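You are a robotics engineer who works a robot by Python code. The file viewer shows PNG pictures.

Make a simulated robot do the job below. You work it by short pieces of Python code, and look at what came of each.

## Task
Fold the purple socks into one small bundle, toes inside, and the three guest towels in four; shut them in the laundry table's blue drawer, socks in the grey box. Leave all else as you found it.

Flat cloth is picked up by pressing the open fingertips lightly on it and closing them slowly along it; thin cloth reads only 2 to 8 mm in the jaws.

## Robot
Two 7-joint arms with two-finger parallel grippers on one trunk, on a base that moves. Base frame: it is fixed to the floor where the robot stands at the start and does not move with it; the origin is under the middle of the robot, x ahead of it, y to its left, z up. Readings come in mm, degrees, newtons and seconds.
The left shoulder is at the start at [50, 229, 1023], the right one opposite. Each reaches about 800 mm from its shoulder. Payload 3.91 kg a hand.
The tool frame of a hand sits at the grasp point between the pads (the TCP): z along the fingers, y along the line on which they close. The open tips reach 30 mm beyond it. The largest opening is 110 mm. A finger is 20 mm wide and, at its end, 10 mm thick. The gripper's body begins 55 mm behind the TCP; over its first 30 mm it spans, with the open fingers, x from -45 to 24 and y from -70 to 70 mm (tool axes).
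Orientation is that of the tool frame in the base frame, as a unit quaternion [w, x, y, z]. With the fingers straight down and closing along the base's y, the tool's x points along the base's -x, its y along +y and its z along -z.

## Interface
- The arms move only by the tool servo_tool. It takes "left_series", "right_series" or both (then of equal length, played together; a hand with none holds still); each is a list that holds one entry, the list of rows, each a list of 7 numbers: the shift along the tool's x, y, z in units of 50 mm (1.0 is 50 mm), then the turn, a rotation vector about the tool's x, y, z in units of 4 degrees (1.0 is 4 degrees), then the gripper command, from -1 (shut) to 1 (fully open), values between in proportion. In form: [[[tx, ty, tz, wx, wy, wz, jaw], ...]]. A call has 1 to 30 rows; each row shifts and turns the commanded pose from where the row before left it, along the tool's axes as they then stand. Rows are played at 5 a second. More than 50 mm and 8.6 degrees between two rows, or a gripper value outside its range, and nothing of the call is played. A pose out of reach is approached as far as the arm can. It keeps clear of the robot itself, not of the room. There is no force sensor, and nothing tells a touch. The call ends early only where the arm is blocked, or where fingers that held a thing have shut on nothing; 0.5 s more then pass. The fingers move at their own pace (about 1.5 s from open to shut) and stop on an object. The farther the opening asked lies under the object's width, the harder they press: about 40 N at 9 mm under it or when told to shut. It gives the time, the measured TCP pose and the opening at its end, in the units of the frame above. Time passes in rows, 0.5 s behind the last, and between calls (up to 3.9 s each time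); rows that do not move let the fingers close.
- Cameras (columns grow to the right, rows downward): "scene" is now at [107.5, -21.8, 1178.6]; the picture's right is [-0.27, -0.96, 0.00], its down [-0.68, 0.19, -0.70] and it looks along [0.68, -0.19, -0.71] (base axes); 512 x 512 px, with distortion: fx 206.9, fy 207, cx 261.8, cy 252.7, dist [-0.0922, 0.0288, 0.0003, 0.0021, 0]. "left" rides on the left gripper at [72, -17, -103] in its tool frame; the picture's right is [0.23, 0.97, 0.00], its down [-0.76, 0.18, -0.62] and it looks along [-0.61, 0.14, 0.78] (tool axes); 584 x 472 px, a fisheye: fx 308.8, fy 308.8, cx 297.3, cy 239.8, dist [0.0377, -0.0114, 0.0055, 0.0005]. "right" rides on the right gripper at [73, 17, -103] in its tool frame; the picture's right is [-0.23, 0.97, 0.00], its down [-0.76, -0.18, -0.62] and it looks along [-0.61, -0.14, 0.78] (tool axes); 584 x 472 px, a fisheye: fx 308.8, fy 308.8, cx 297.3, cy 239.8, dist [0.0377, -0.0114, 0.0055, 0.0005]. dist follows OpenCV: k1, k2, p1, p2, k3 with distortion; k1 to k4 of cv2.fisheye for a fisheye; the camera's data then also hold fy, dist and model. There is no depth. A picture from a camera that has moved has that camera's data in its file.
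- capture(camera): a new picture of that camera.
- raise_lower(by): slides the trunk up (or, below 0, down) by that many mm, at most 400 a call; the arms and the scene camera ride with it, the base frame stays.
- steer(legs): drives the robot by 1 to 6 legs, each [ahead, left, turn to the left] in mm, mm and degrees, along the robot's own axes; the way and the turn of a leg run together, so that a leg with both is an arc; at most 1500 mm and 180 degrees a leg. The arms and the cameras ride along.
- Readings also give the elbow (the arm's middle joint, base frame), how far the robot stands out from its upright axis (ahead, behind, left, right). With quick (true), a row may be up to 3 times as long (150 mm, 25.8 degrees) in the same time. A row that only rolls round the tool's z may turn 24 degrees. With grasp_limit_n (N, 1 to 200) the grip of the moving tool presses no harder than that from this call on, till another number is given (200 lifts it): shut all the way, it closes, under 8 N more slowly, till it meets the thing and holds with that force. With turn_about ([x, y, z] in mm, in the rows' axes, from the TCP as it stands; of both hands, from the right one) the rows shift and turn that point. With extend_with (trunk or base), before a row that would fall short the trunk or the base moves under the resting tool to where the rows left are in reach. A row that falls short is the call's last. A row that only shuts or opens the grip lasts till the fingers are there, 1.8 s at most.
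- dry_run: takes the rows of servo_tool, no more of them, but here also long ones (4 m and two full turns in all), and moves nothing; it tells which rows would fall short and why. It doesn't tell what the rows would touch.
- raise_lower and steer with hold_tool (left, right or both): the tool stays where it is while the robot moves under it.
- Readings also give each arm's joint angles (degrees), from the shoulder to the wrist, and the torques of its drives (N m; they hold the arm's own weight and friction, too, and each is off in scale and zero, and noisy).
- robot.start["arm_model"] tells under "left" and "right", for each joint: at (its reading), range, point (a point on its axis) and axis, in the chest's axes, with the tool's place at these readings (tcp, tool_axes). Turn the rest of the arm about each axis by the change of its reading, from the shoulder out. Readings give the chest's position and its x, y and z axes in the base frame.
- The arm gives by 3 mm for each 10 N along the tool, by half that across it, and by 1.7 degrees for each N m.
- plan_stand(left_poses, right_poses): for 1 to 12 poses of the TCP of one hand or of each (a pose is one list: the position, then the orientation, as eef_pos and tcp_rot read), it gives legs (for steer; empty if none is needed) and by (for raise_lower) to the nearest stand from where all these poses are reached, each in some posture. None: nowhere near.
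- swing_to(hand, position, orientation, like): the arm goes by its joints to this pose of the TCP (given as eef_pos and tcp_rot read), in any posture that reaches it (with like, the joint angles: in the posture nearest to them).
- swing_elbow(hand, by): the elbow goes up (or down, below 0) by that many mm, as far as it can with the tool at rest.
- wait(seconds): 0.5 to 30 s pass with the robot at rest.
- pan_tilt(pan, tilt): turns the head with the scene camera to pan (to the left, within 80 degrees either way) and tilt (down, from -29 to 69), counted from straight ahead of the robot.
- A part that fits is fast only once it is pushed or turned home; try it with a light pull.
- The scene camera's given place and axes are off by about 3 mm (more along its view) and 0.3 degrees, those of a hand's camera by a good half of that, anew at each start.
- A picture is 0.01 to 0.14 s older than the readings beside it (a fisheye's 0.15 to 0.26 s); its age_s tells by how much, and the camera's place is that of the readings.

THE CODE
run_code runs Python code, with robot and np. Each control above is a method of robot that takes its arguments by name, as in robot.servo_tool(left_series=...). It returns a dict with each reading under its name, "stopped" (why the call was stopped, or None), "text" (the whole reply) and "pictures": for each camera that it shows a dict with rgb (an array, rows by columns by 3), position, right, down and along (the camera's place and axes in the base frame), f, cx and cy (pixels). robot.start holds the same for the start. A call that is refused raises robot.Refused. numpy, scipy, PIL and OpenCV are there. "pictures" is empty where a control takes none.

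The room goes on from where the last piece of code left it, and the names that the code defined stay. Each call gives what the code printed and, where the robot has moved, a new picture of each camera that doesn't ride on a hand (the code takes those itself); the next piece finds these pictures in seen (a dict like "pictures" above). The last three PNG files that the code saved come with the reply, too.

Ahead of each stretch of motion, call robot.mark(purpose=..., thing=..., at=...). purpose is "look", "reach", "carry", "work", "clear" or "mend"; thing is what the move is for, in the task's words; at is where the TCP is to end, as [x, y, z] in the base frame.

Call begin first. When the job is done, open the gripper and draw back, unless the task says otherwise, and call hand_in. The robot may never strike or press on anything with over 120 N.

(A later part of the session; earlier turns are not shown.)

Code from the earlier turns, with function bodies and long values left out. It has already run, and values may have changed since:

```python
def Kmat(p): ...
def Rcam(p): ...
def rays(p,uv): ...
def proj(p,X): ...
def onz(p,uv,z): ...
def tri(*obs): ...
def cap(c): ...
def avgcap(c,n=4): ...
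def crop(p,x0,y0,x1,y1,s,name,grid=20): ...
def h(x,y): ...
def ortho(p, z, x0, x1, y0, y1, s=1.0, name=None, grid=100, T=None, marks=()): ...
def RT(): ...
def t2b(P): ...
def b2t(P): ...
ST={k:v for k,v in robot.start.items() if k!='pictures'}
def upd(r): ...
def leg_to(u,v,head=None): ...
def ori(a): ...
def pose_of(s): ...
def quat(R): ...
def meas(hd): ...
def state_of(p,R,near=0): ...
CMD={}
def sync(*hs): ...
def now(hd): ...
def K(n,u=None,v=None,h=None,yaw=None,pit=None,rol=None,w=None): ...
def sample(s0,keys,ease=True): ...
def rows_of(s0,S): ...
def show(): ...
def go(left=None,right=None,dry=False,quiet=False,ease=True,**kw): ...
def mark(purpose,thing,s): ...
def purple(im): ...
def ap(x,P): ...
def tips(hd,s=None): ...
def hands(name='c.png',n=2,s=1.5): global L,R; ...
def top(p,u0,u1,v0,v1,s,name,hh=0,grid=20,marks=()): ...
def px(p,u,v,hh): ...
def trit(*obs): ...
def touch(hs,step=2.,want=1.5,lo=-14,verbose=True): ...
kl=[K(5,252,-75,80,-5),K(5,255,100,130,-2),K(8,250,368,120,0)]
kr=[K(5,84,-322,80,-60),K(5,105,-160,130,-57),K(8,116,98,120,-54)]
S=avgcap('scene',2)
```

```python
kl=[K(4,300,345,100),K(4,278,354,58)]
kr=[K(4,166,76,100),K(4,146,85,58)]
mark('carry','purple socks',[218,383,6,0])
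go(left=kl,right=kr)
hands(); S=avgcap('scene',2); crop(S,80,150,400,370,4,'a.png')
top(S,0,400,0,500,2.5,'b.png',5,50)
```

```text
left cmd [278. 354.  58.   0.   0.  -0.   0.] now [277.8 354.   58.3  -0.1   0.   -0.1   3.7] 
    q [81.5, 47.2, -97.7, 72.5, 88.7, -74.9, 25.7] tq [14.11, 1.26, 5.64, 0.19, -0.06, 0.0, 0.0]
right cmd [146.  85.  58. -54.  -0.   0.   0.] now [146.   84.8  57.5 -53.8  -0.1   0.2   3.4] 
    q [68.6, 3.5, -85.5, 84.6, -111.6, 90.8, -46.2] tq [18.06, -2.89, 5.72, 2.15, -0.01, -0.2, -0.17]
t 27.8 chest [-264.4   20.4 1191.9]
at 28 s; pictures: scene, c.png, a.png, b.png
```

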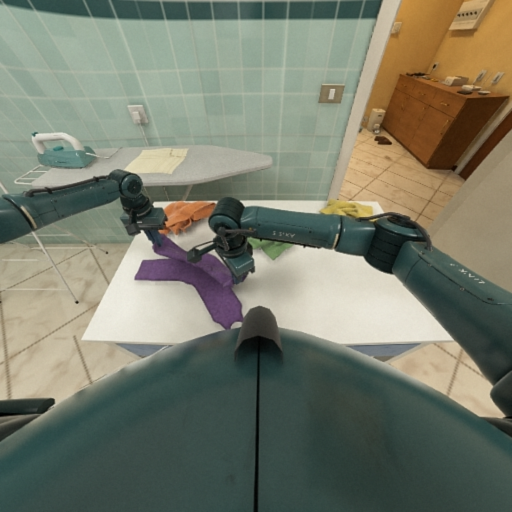

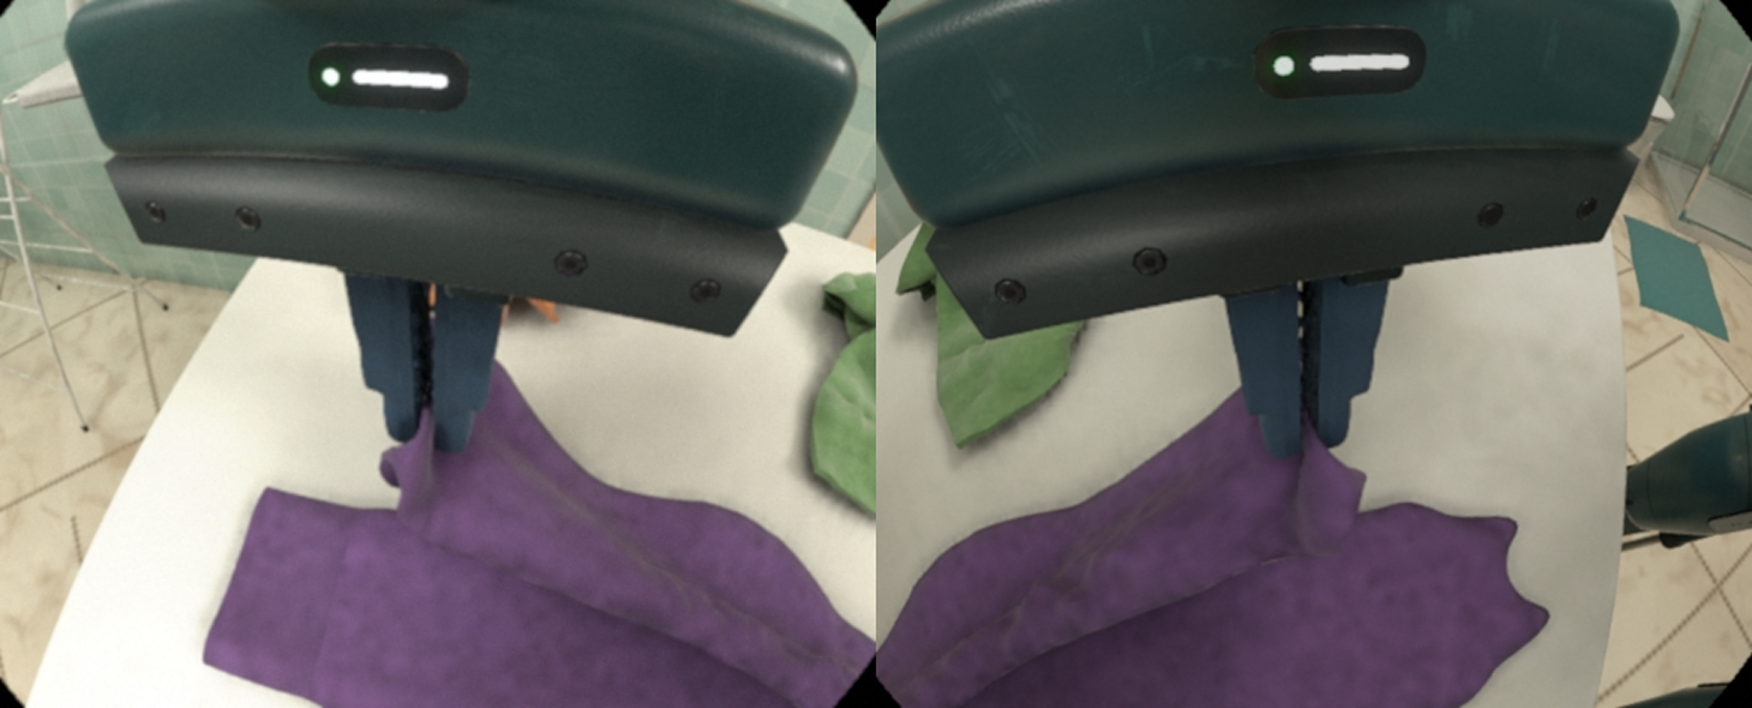

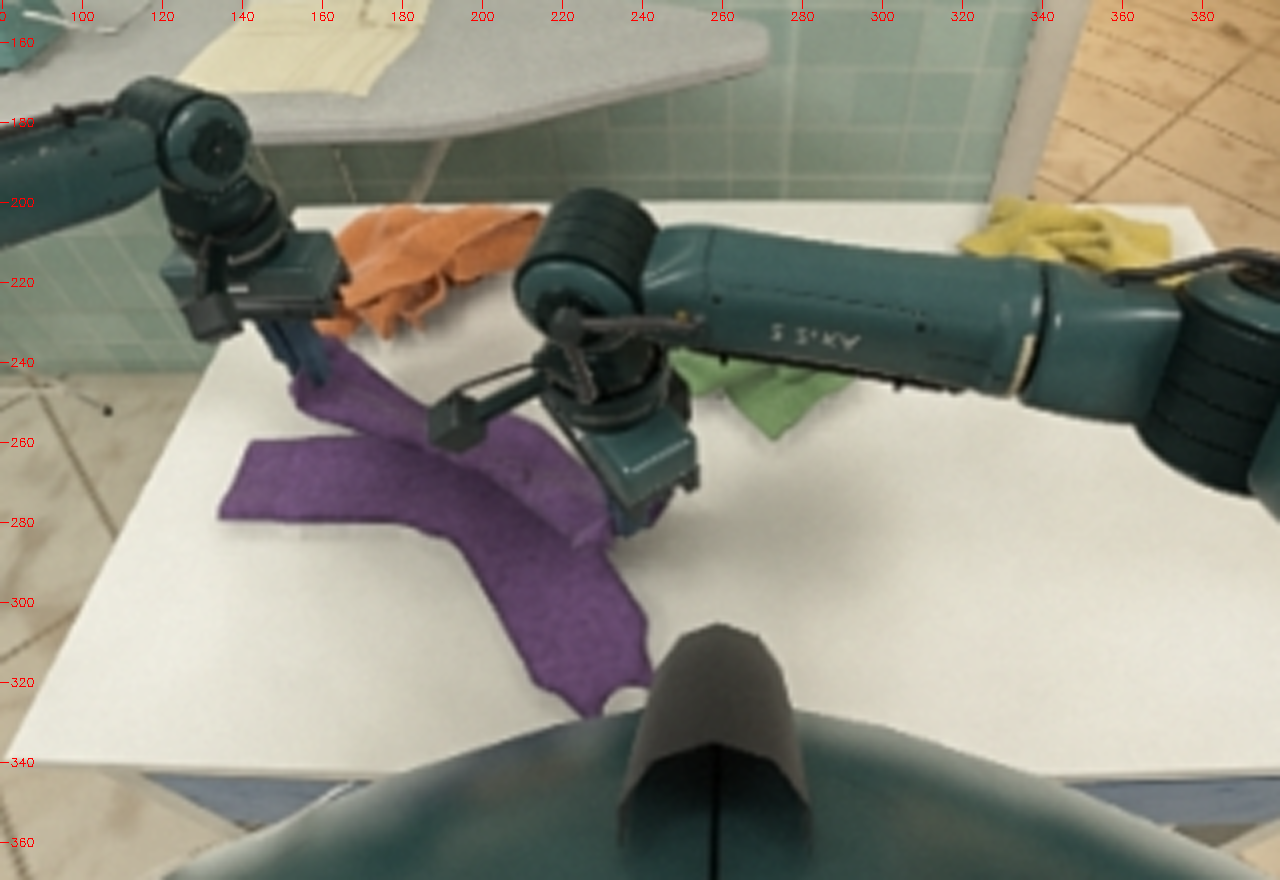

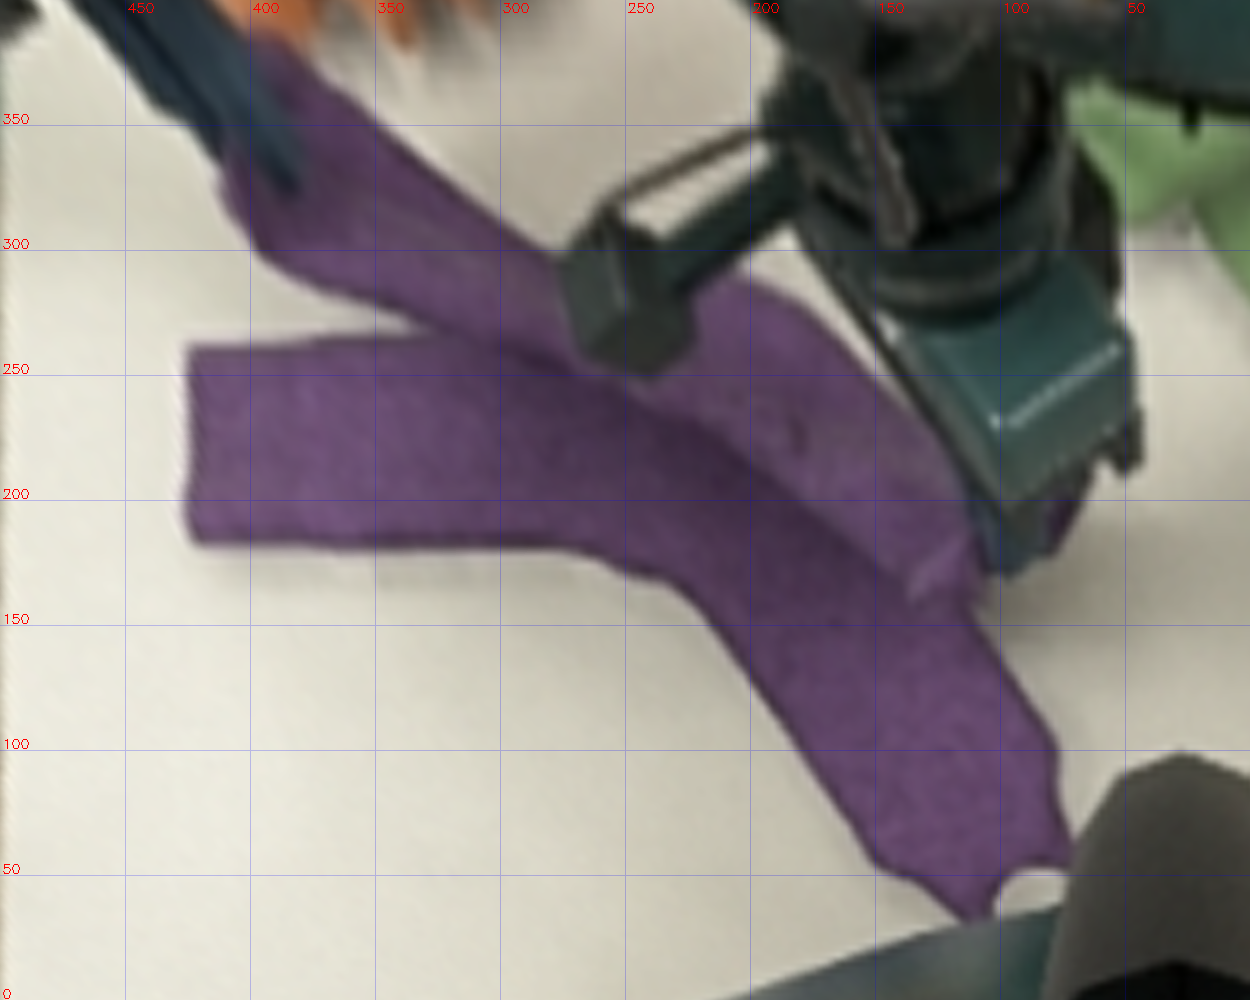

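```python
kl=[K(5,226,381,30),K(3,217,385,9)]
kr=[K(5,93,106,30),K(3,84,107,9)]
go(left=kl,right=kr)
hands(); S=avgcap('scene',2)
top(S,0,400,0,500,2.5,'b.png',5,50)
```

```text
left cmd [217. 385.   9.   0.   0.  -0.   0.] now [217.3 385.1   8.8  -0.2   0.   -0.1   3.7] 
    q [76.5, 57.2, -100.6, 83.7, 84.8, -67.4, 28.1] tq [11.9, 2.28, 5.24, 0.8, -0.06, 0.0, -0.03]
right cmd [ 84. 107.   9. -54.  -0.   0.   0.] now [ 83.8 107.1   8.5 -53.7  -0.1   0.2   3.4] 
    q [61.9, 0.8, -90.8, 89.0, -118.1, 88.2, -37.5] tq [15.7, -4.08, 5.27, 2.8, -0.1, -0.25, -0.16]
t 30.0 chest [-264.4   20.5 1192.1]
at 30 s; pictures: scene, c.png, b.png
```

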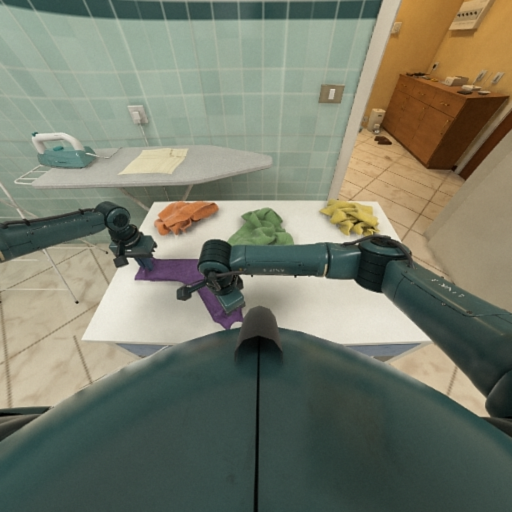

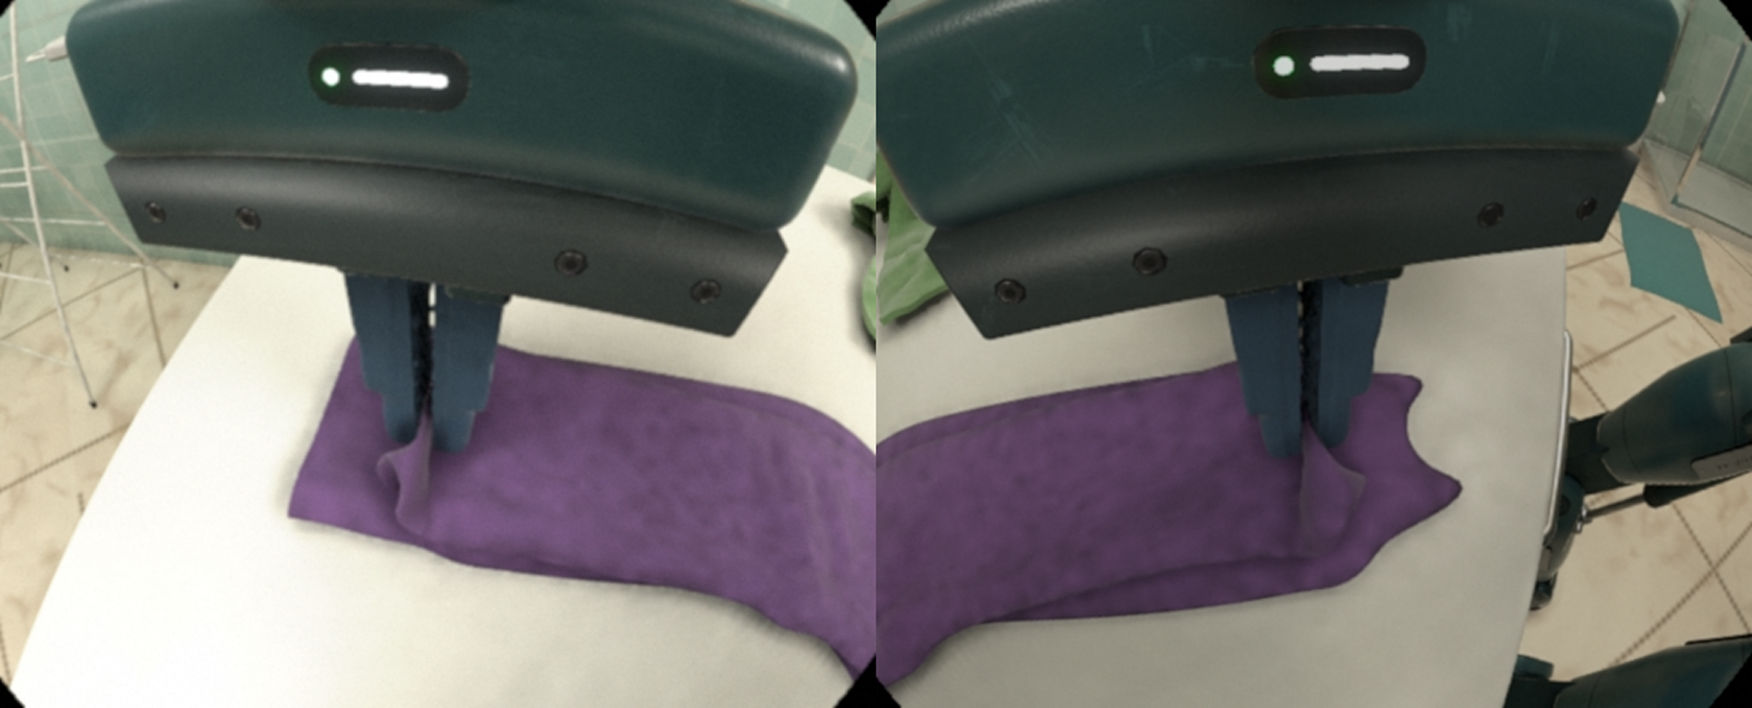

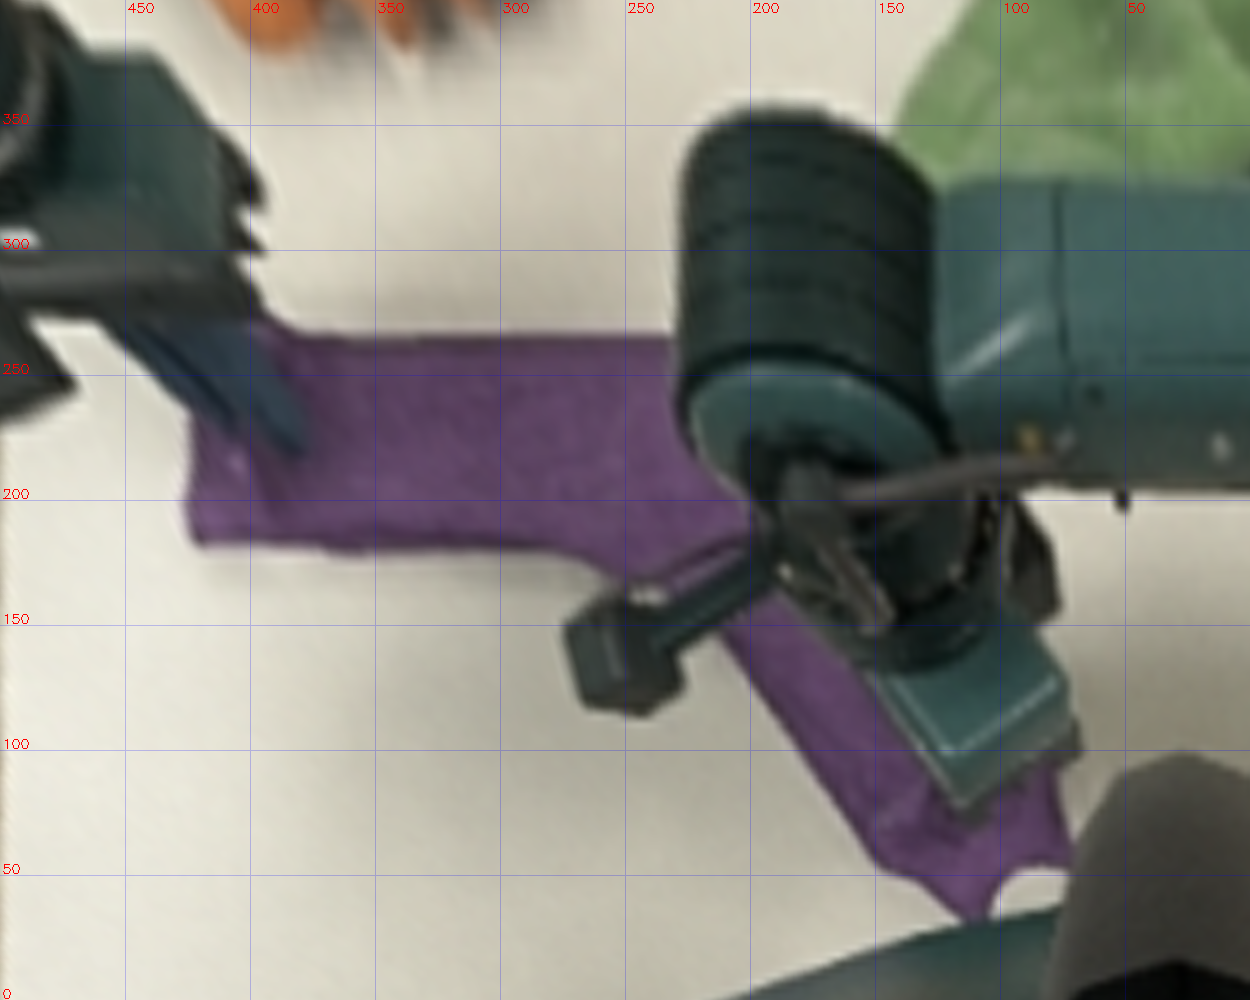

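```python
mark('work','purple socks',[58,92,9,-54])
go(left=[K(6,217,412,9,w=58)],right=[K(6,59,93,9,w=62)])
hands(); S=avgcap('scene',2)
top(R,-20,180,0,240,4,'b.png',3,marks=[b2t(x) for t in tips('right') for x in t])
```

```text
left cmd [217. 412.   9.   0.   0.  -0.  58.] now [216.9 412.3   8.7  -0.2   0.   -0.2  58.3] 
    q [75.9, 59.1, -99.8, 81.2, 86.0, -67.3, 23.3] tq [11.64, 2.89, 5.44, 0.15, 0.01, 0.0, -0.08]
right cmd [ 59.  93.   9. -54.  -0.   0.  62.] now [ 58.6  92.9   8.1 -54.3   0.3   0.1  61.7] 
    q [61.0, 3.4, -92.1, 95.9, -119.4, 89.5, -32.6] tq [15.47, -3.01, 5.52, 3.43, -0.04, -0.07, -0.06]
t 31.7 chest [-264.3   20.5 1192.1]
at 32 s; pictures: scene, c.png, b.png
```

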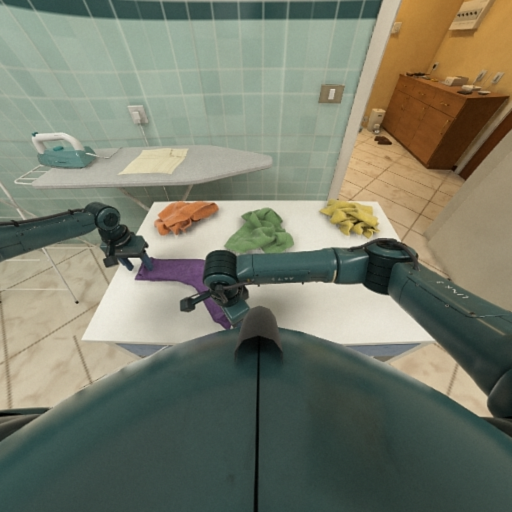

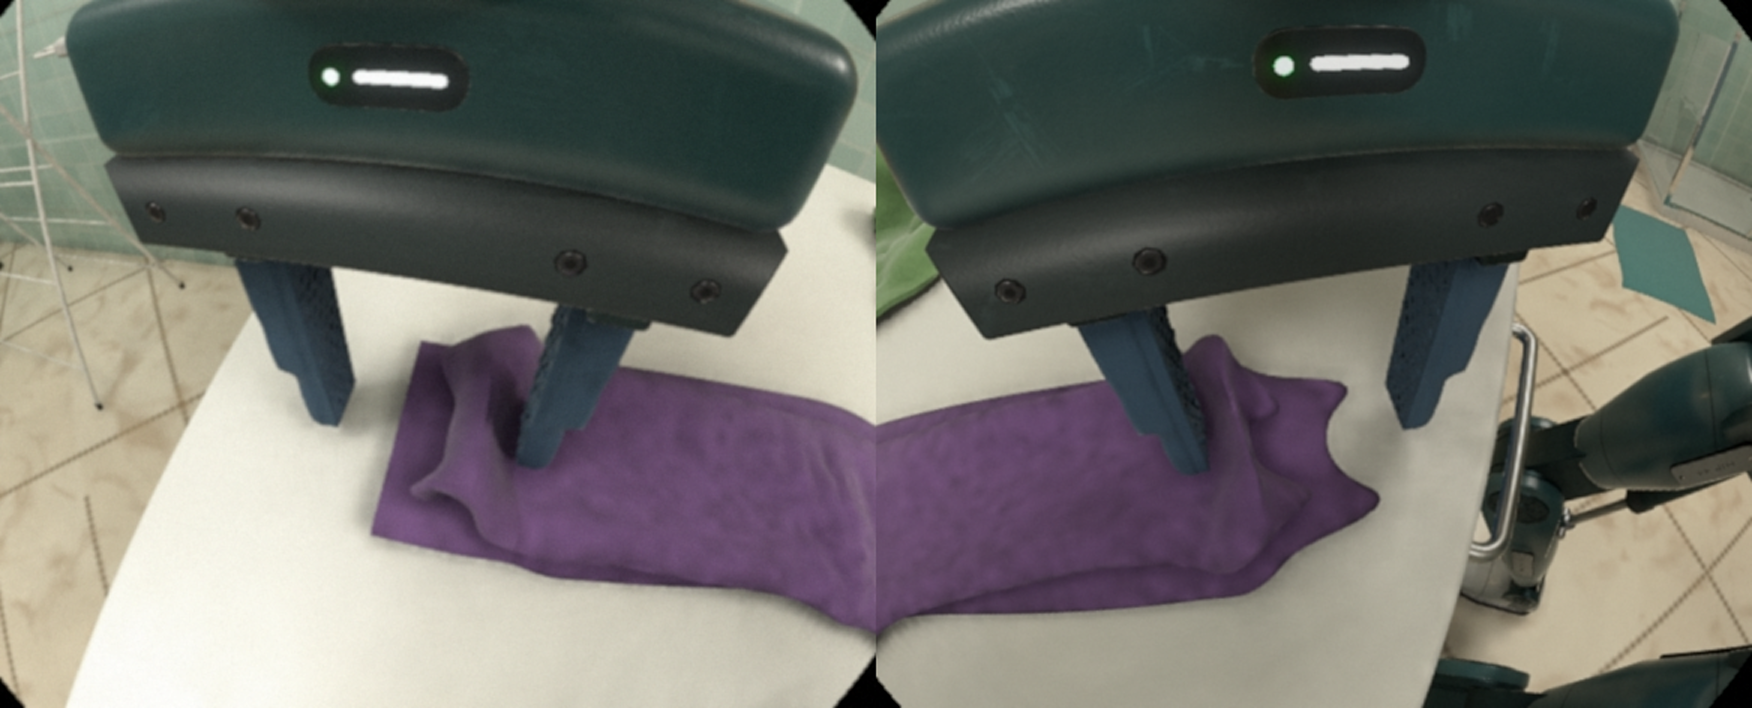

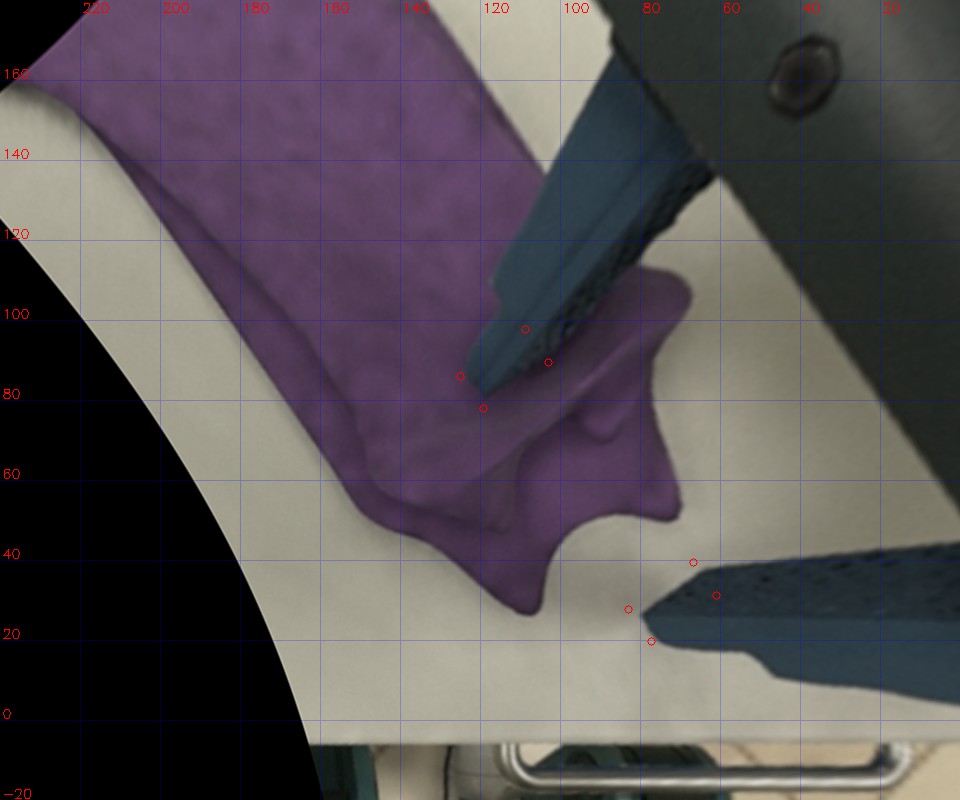

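```python
ortho(R,200,-500,200,-400,500,1.2,'a.png',50,t2b)
print(b2t(R['position']))
print(b2t([653.5,291.3,0]),b2t([441.5,-607.4,0]))
```

```text
[ 28.  162.2 941.8]
[ 17.9 459.3   0. ] [  11.9 -464.1    0. ]
at 32 s; pictures: a.png
```

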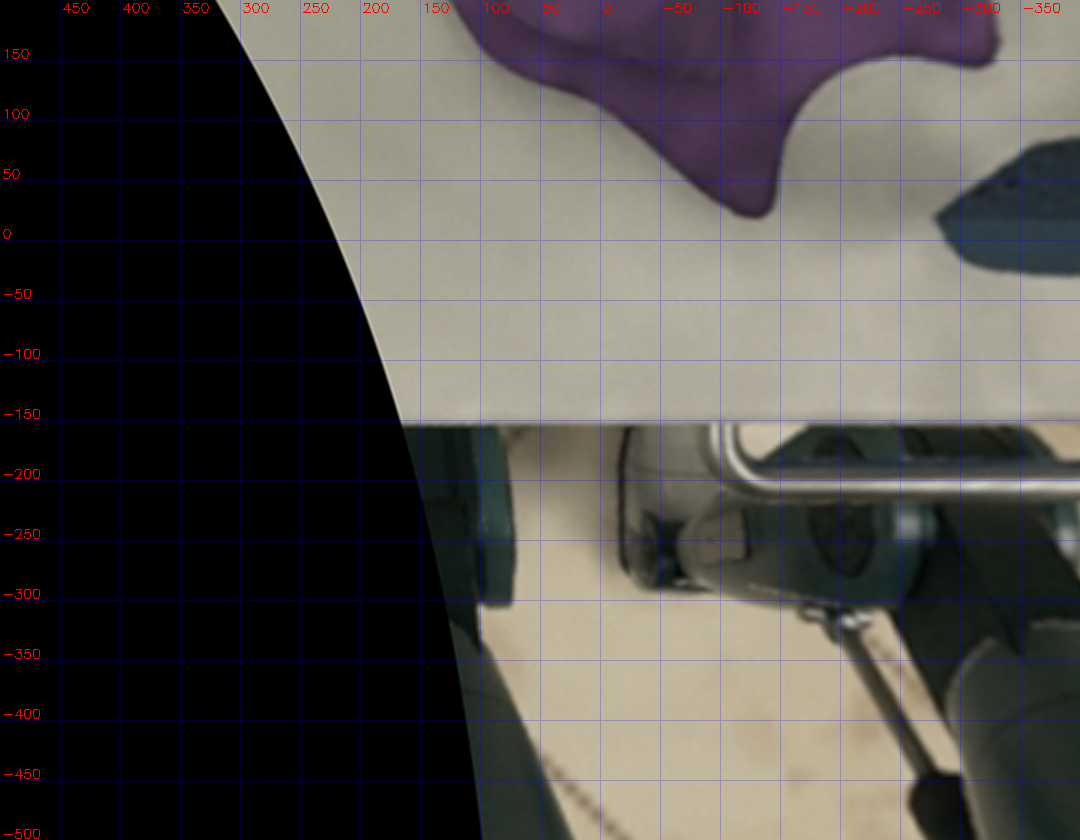

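```python
mark('work','purple socks',[84,111,0,-54])
go(right=[K(3,59,94,-1.5,rol=2),K(9,84,112,-1.5,rol=0,w=0),K(2)],ease=False)
hands()
```

```text
left cmd [217. 412.   9.   0.   0.  -0.  58.] now [216.6 412.    9.   -0.2   0.   -0.1  58.3] 
    q [75.9, 59.1, -99.8, 81.2, 86.0, -67.3, 23.3] tq [11.93, 2.72, 5.36, 0.46, -0.01, 0.03, -0.07]
right cmd [ 84.  112.   -1.5 -54.   -0.    0.    0. ] now [ 82.7 112.    0.4 -53.9  -0.1   0.1   4.3] 
    q [61.5, -0.4, -91.7, 87.1, -118.5, 87.3, -37.5] tq [13.82, -2.36, 3.84, 1.72, -0.26, -0.47, -0.1]
t 34.9 chest [-264.9   20.3 1192.1]
at 36 s; pictures: scene, c.png
```

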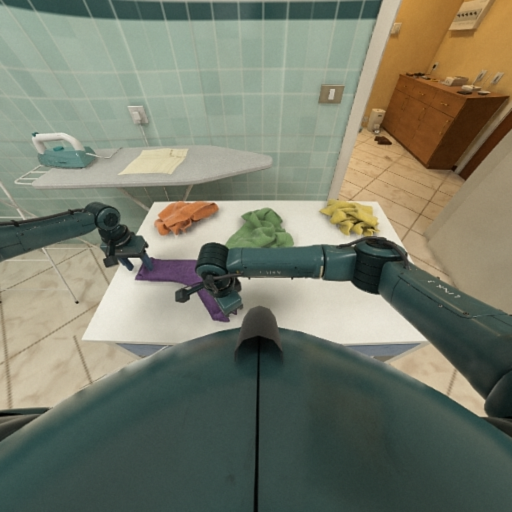

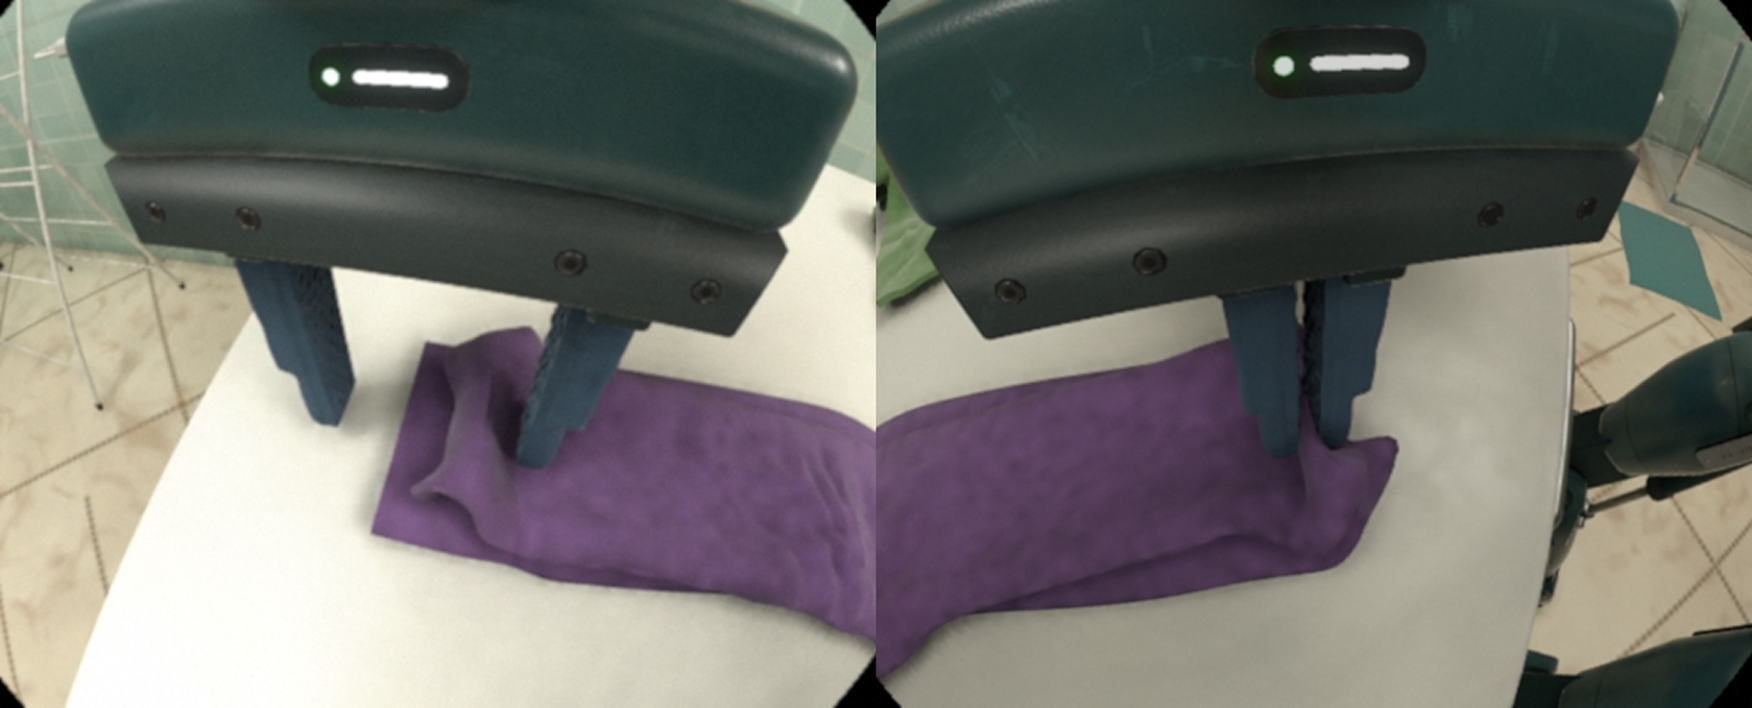

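```python
mark('work','purple socks',[200,195,14,-54])
go(right=[K(5,118,136,52)])
r=upd(robot.steer(legs=[leg_to(-265,230)],hold_tool='both')); print(r['stopped']); show()
hands(); S=avgcap('scene',2)
top(S,0,400,0,500,2.5,'b.png',5,50)
```

```text
left cmd [217. 412.   9.   0.   0.  -0.  58.] now [216.8 412.3   8.8  -0.2   0.   -0.1  58.3] 
    q [75.9, 59.1, -99.8, 81.2, 86.0, -67.3, 23.4] tq [11.77, 2.76, 5.52, 0.23, 0.01, 0.02, -0.07]
right cmd [118. 136.  52. -54.  -0.   0.   0.] now [117.4 135.7  51.5 -54.   -0.   -0.2   4.3] 
    q [67.3, -5.2, -87.0, 79.9, -113.1, 90.9, -41.7] tq [18.16, -3.72, 5.43, 2.78, -0.13, -0.19, -0.08]
t 37.2 chest [-264.4   20.5 1192.1]
None
left cmd [217. 412.   9.   0.   0.  -0.  58.] now [216.6 409.1   8.6  -0.3   0.1   0.   58.3] 
    q [76.4, 36.7, -100.6, 88.4, 79.0, -71.2, 54.4] tq [13.73, 0.88, 5.71, 1.01, 0.0, -0.03, -0.13]
right cmd [118. 136.  52. -54.  -0.   0.   0.] now [116.7 133.7  51.5 -54.1  -0.   -0.2   4.3] 
    q [65.6, 33.4, -85.0, 110.7, -111.9, 89.2, -49.5] tq [16.29, 0.71, 5.84, 2.22, -0.04, -0.22, -0.12]
t 42.0 chest [-266.5  230.9 1193.4]
at 42 s; pictures: scene, c.png, b.png
```

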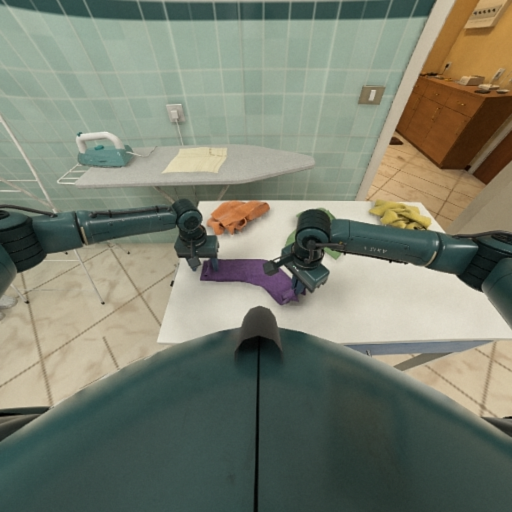

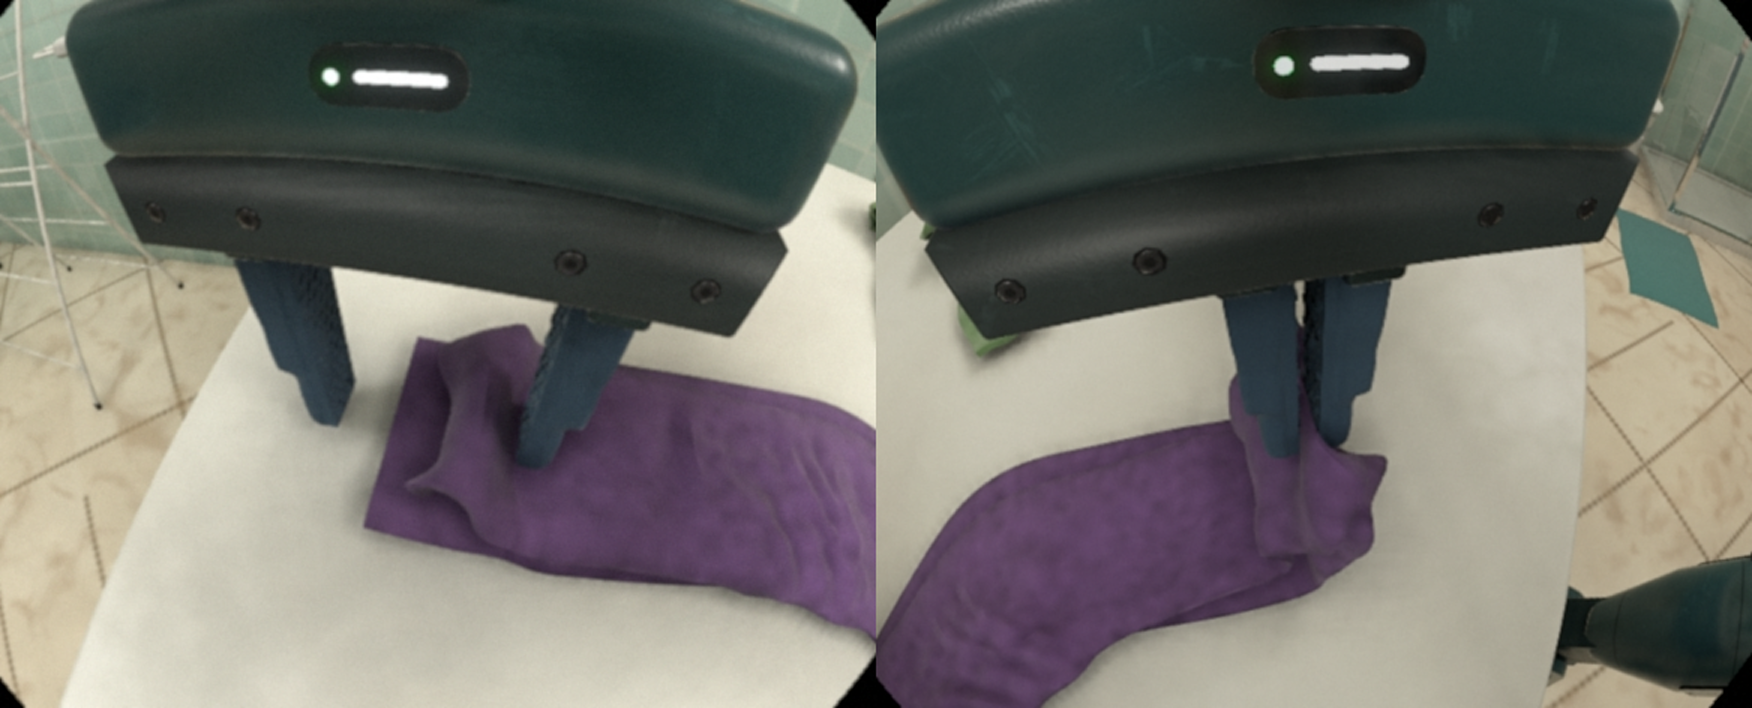

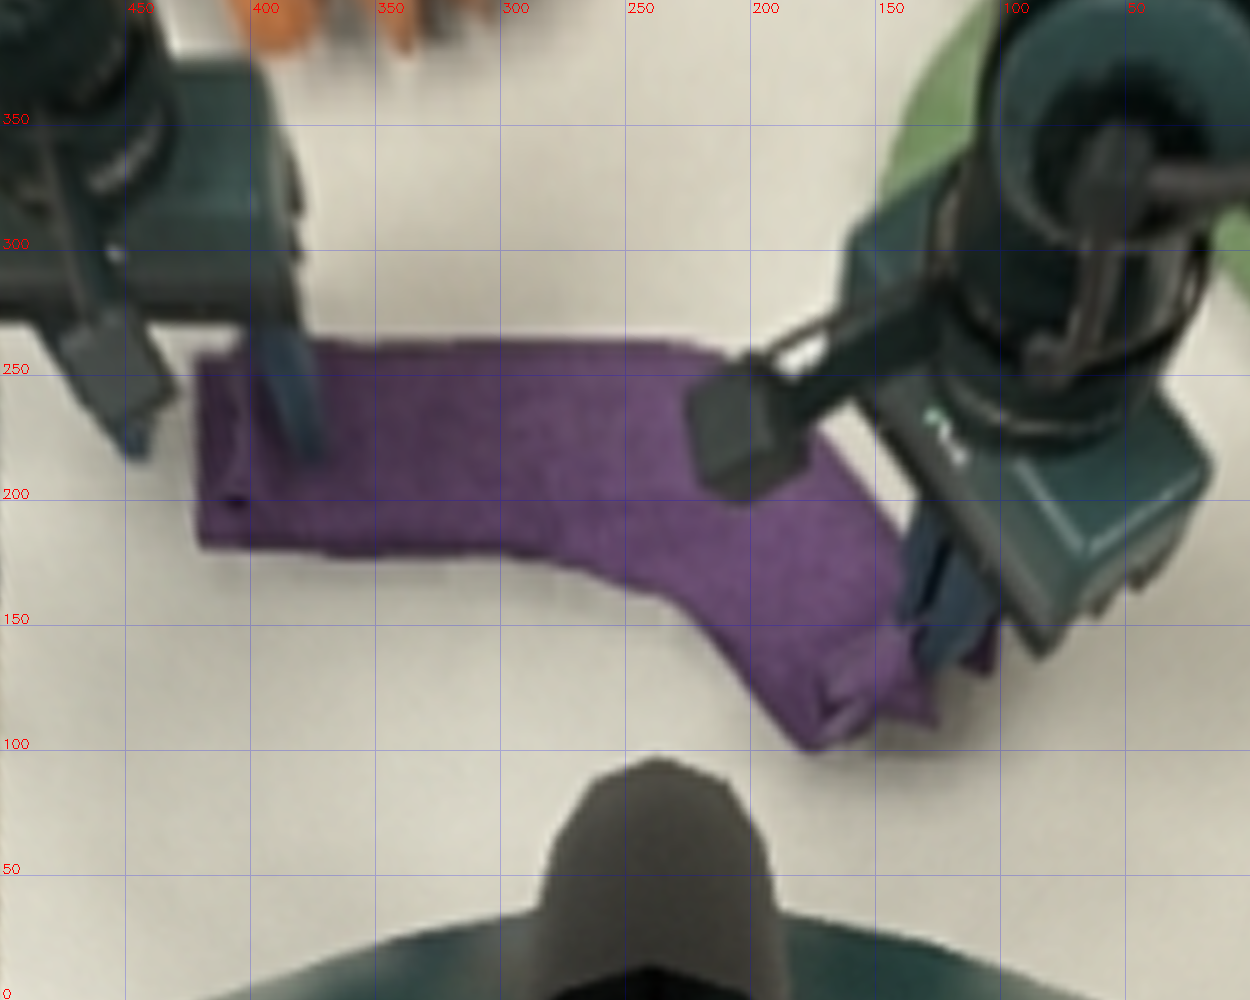

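```python
sync()
kr=[K(4,162,170,60,rol=-12),K(4,196,196,18,rol=-25)]
go(right=kr,dry=True)
go(right=kr)
hands(); S=avgcap('scene',2)
top(S,0,400,0,500,2.5,'b.png',5,50)
```

```text
right rows 8 max step 20.0 mm 3.9 deg
every row is in reach
left cmd [216.6 409.1   8.6  -0.3   0.1   0.   58. ] now [216.5 409.2   8.8  -0.4   0.1   0.   58.3] 
    q [76.5, 36.7, -100.6, 88.4, 79.0, -71.2, 54.4] tq [13.51, 1.56, 5.69, 1.05, 0.02, 0.07, -0.09]
right cmd [196.  196.   18.  -54.1  -0.  -25.    0. ] now [195.7 196.1  18.  -54.1  -0.  -24.7   4.3] 
    q [69.7, -2.4, -88.8, 47.5, -100.1, 101.7, -74.7] tq [20.87, -1.87, 4.3, 1.74, 0.07, 0.12, -0.07]
t 44.2 chest [-266.7  231.2 1193.4]
at 44 s; pictures: scene, c.png, b.png
```

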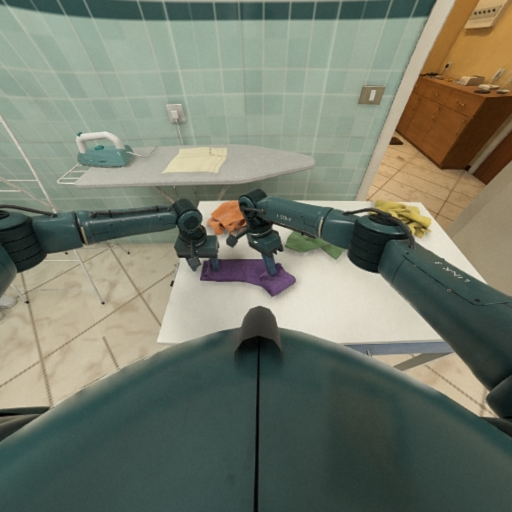

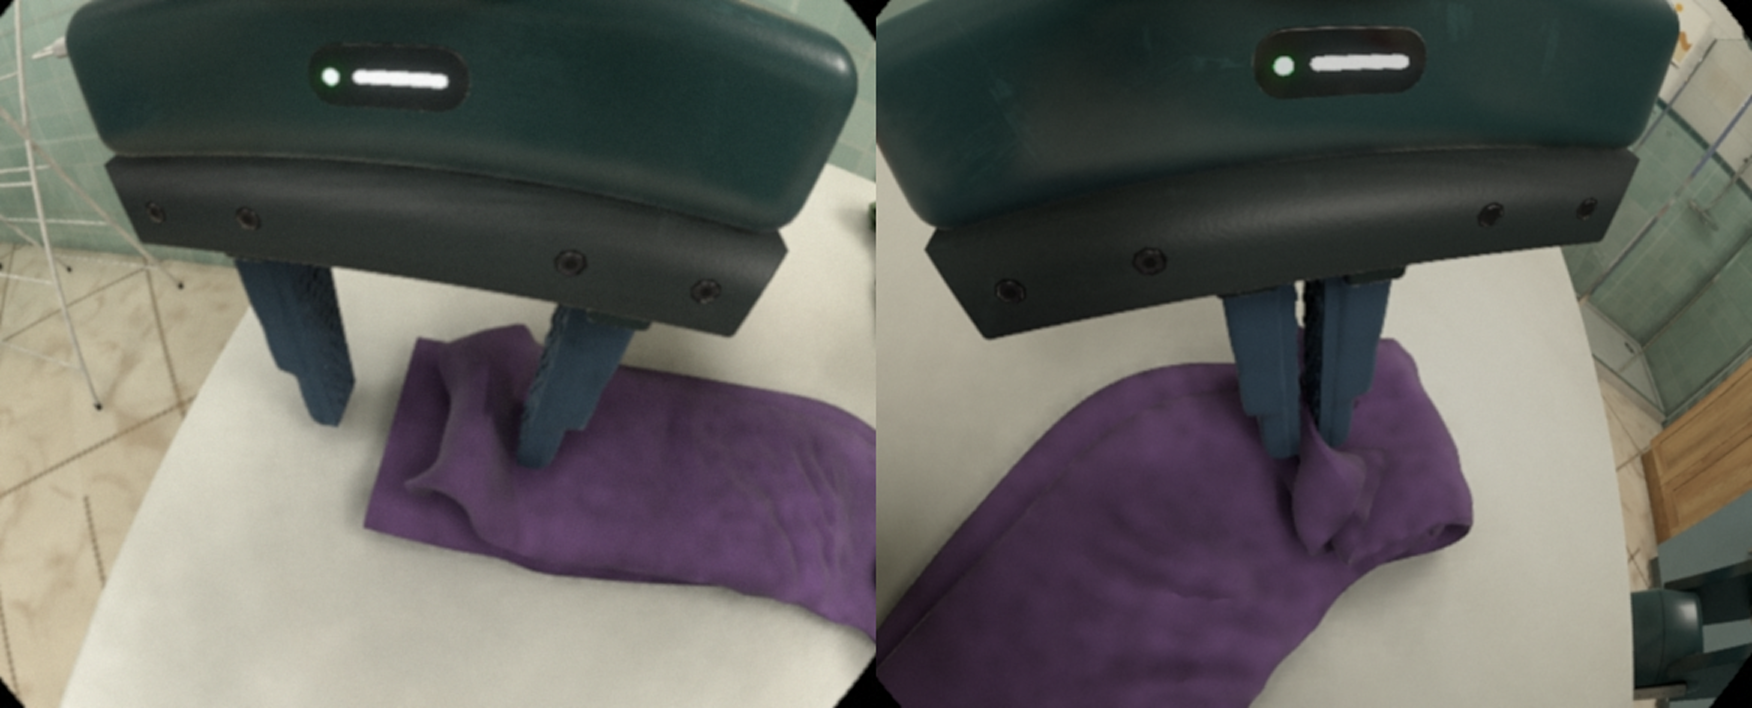

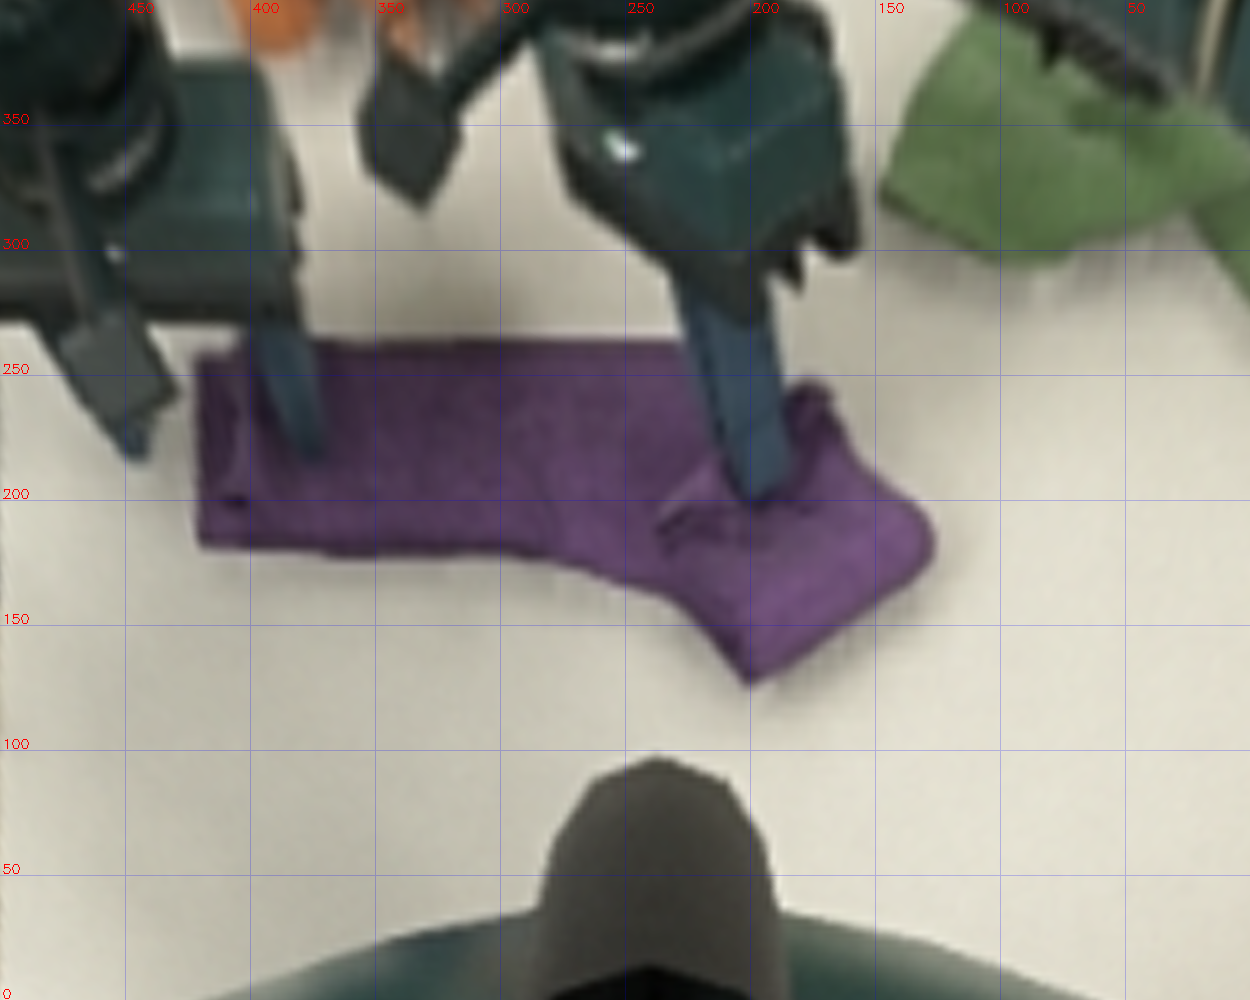

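```python
mark('work','purple socks',[156,163,40,-52])
go(right=[K(4,200,199,17,w=26),K(3,205,203,52,rol=-15,w=34),K(4,156,164,45,-52,0,2,w=52)])
hands(); S=avgcap('scene',2)
top(R,90,290,80,320,4,'b.png',12,marks=[b2t(x) for t in tips('right') for x in t])
```

```text
left cmd [216.6 409.1   8.6  -0.3   0.1   0.   58. ] now [216.6 409.7   8.6  -0.4   0.1   0.   58.3] 
    q [76.4, 36.8, -100.6, 88.4, 79.0, -71.2, 54.3] tq [14.0, 0.99, 5.54, 1.21, -0.05, 0.03, -0.03]
right cmd [156. 164.  45. -52.   0.   2.  52.] now [155.8 163.7  45.2 -52.1   0.    2.1  51.8] 
    q [67.9, 27.2, -86.6, 101.0, -111.8, 85.3, -54.3] tq [17.5, -0.01, 5.86, 2.28, 0.0, -0.12, -0.09]
t 47.1 chest [-266.6  231.4 1193.4]
at 47 s; pictures: scene, c.png, b.png
```

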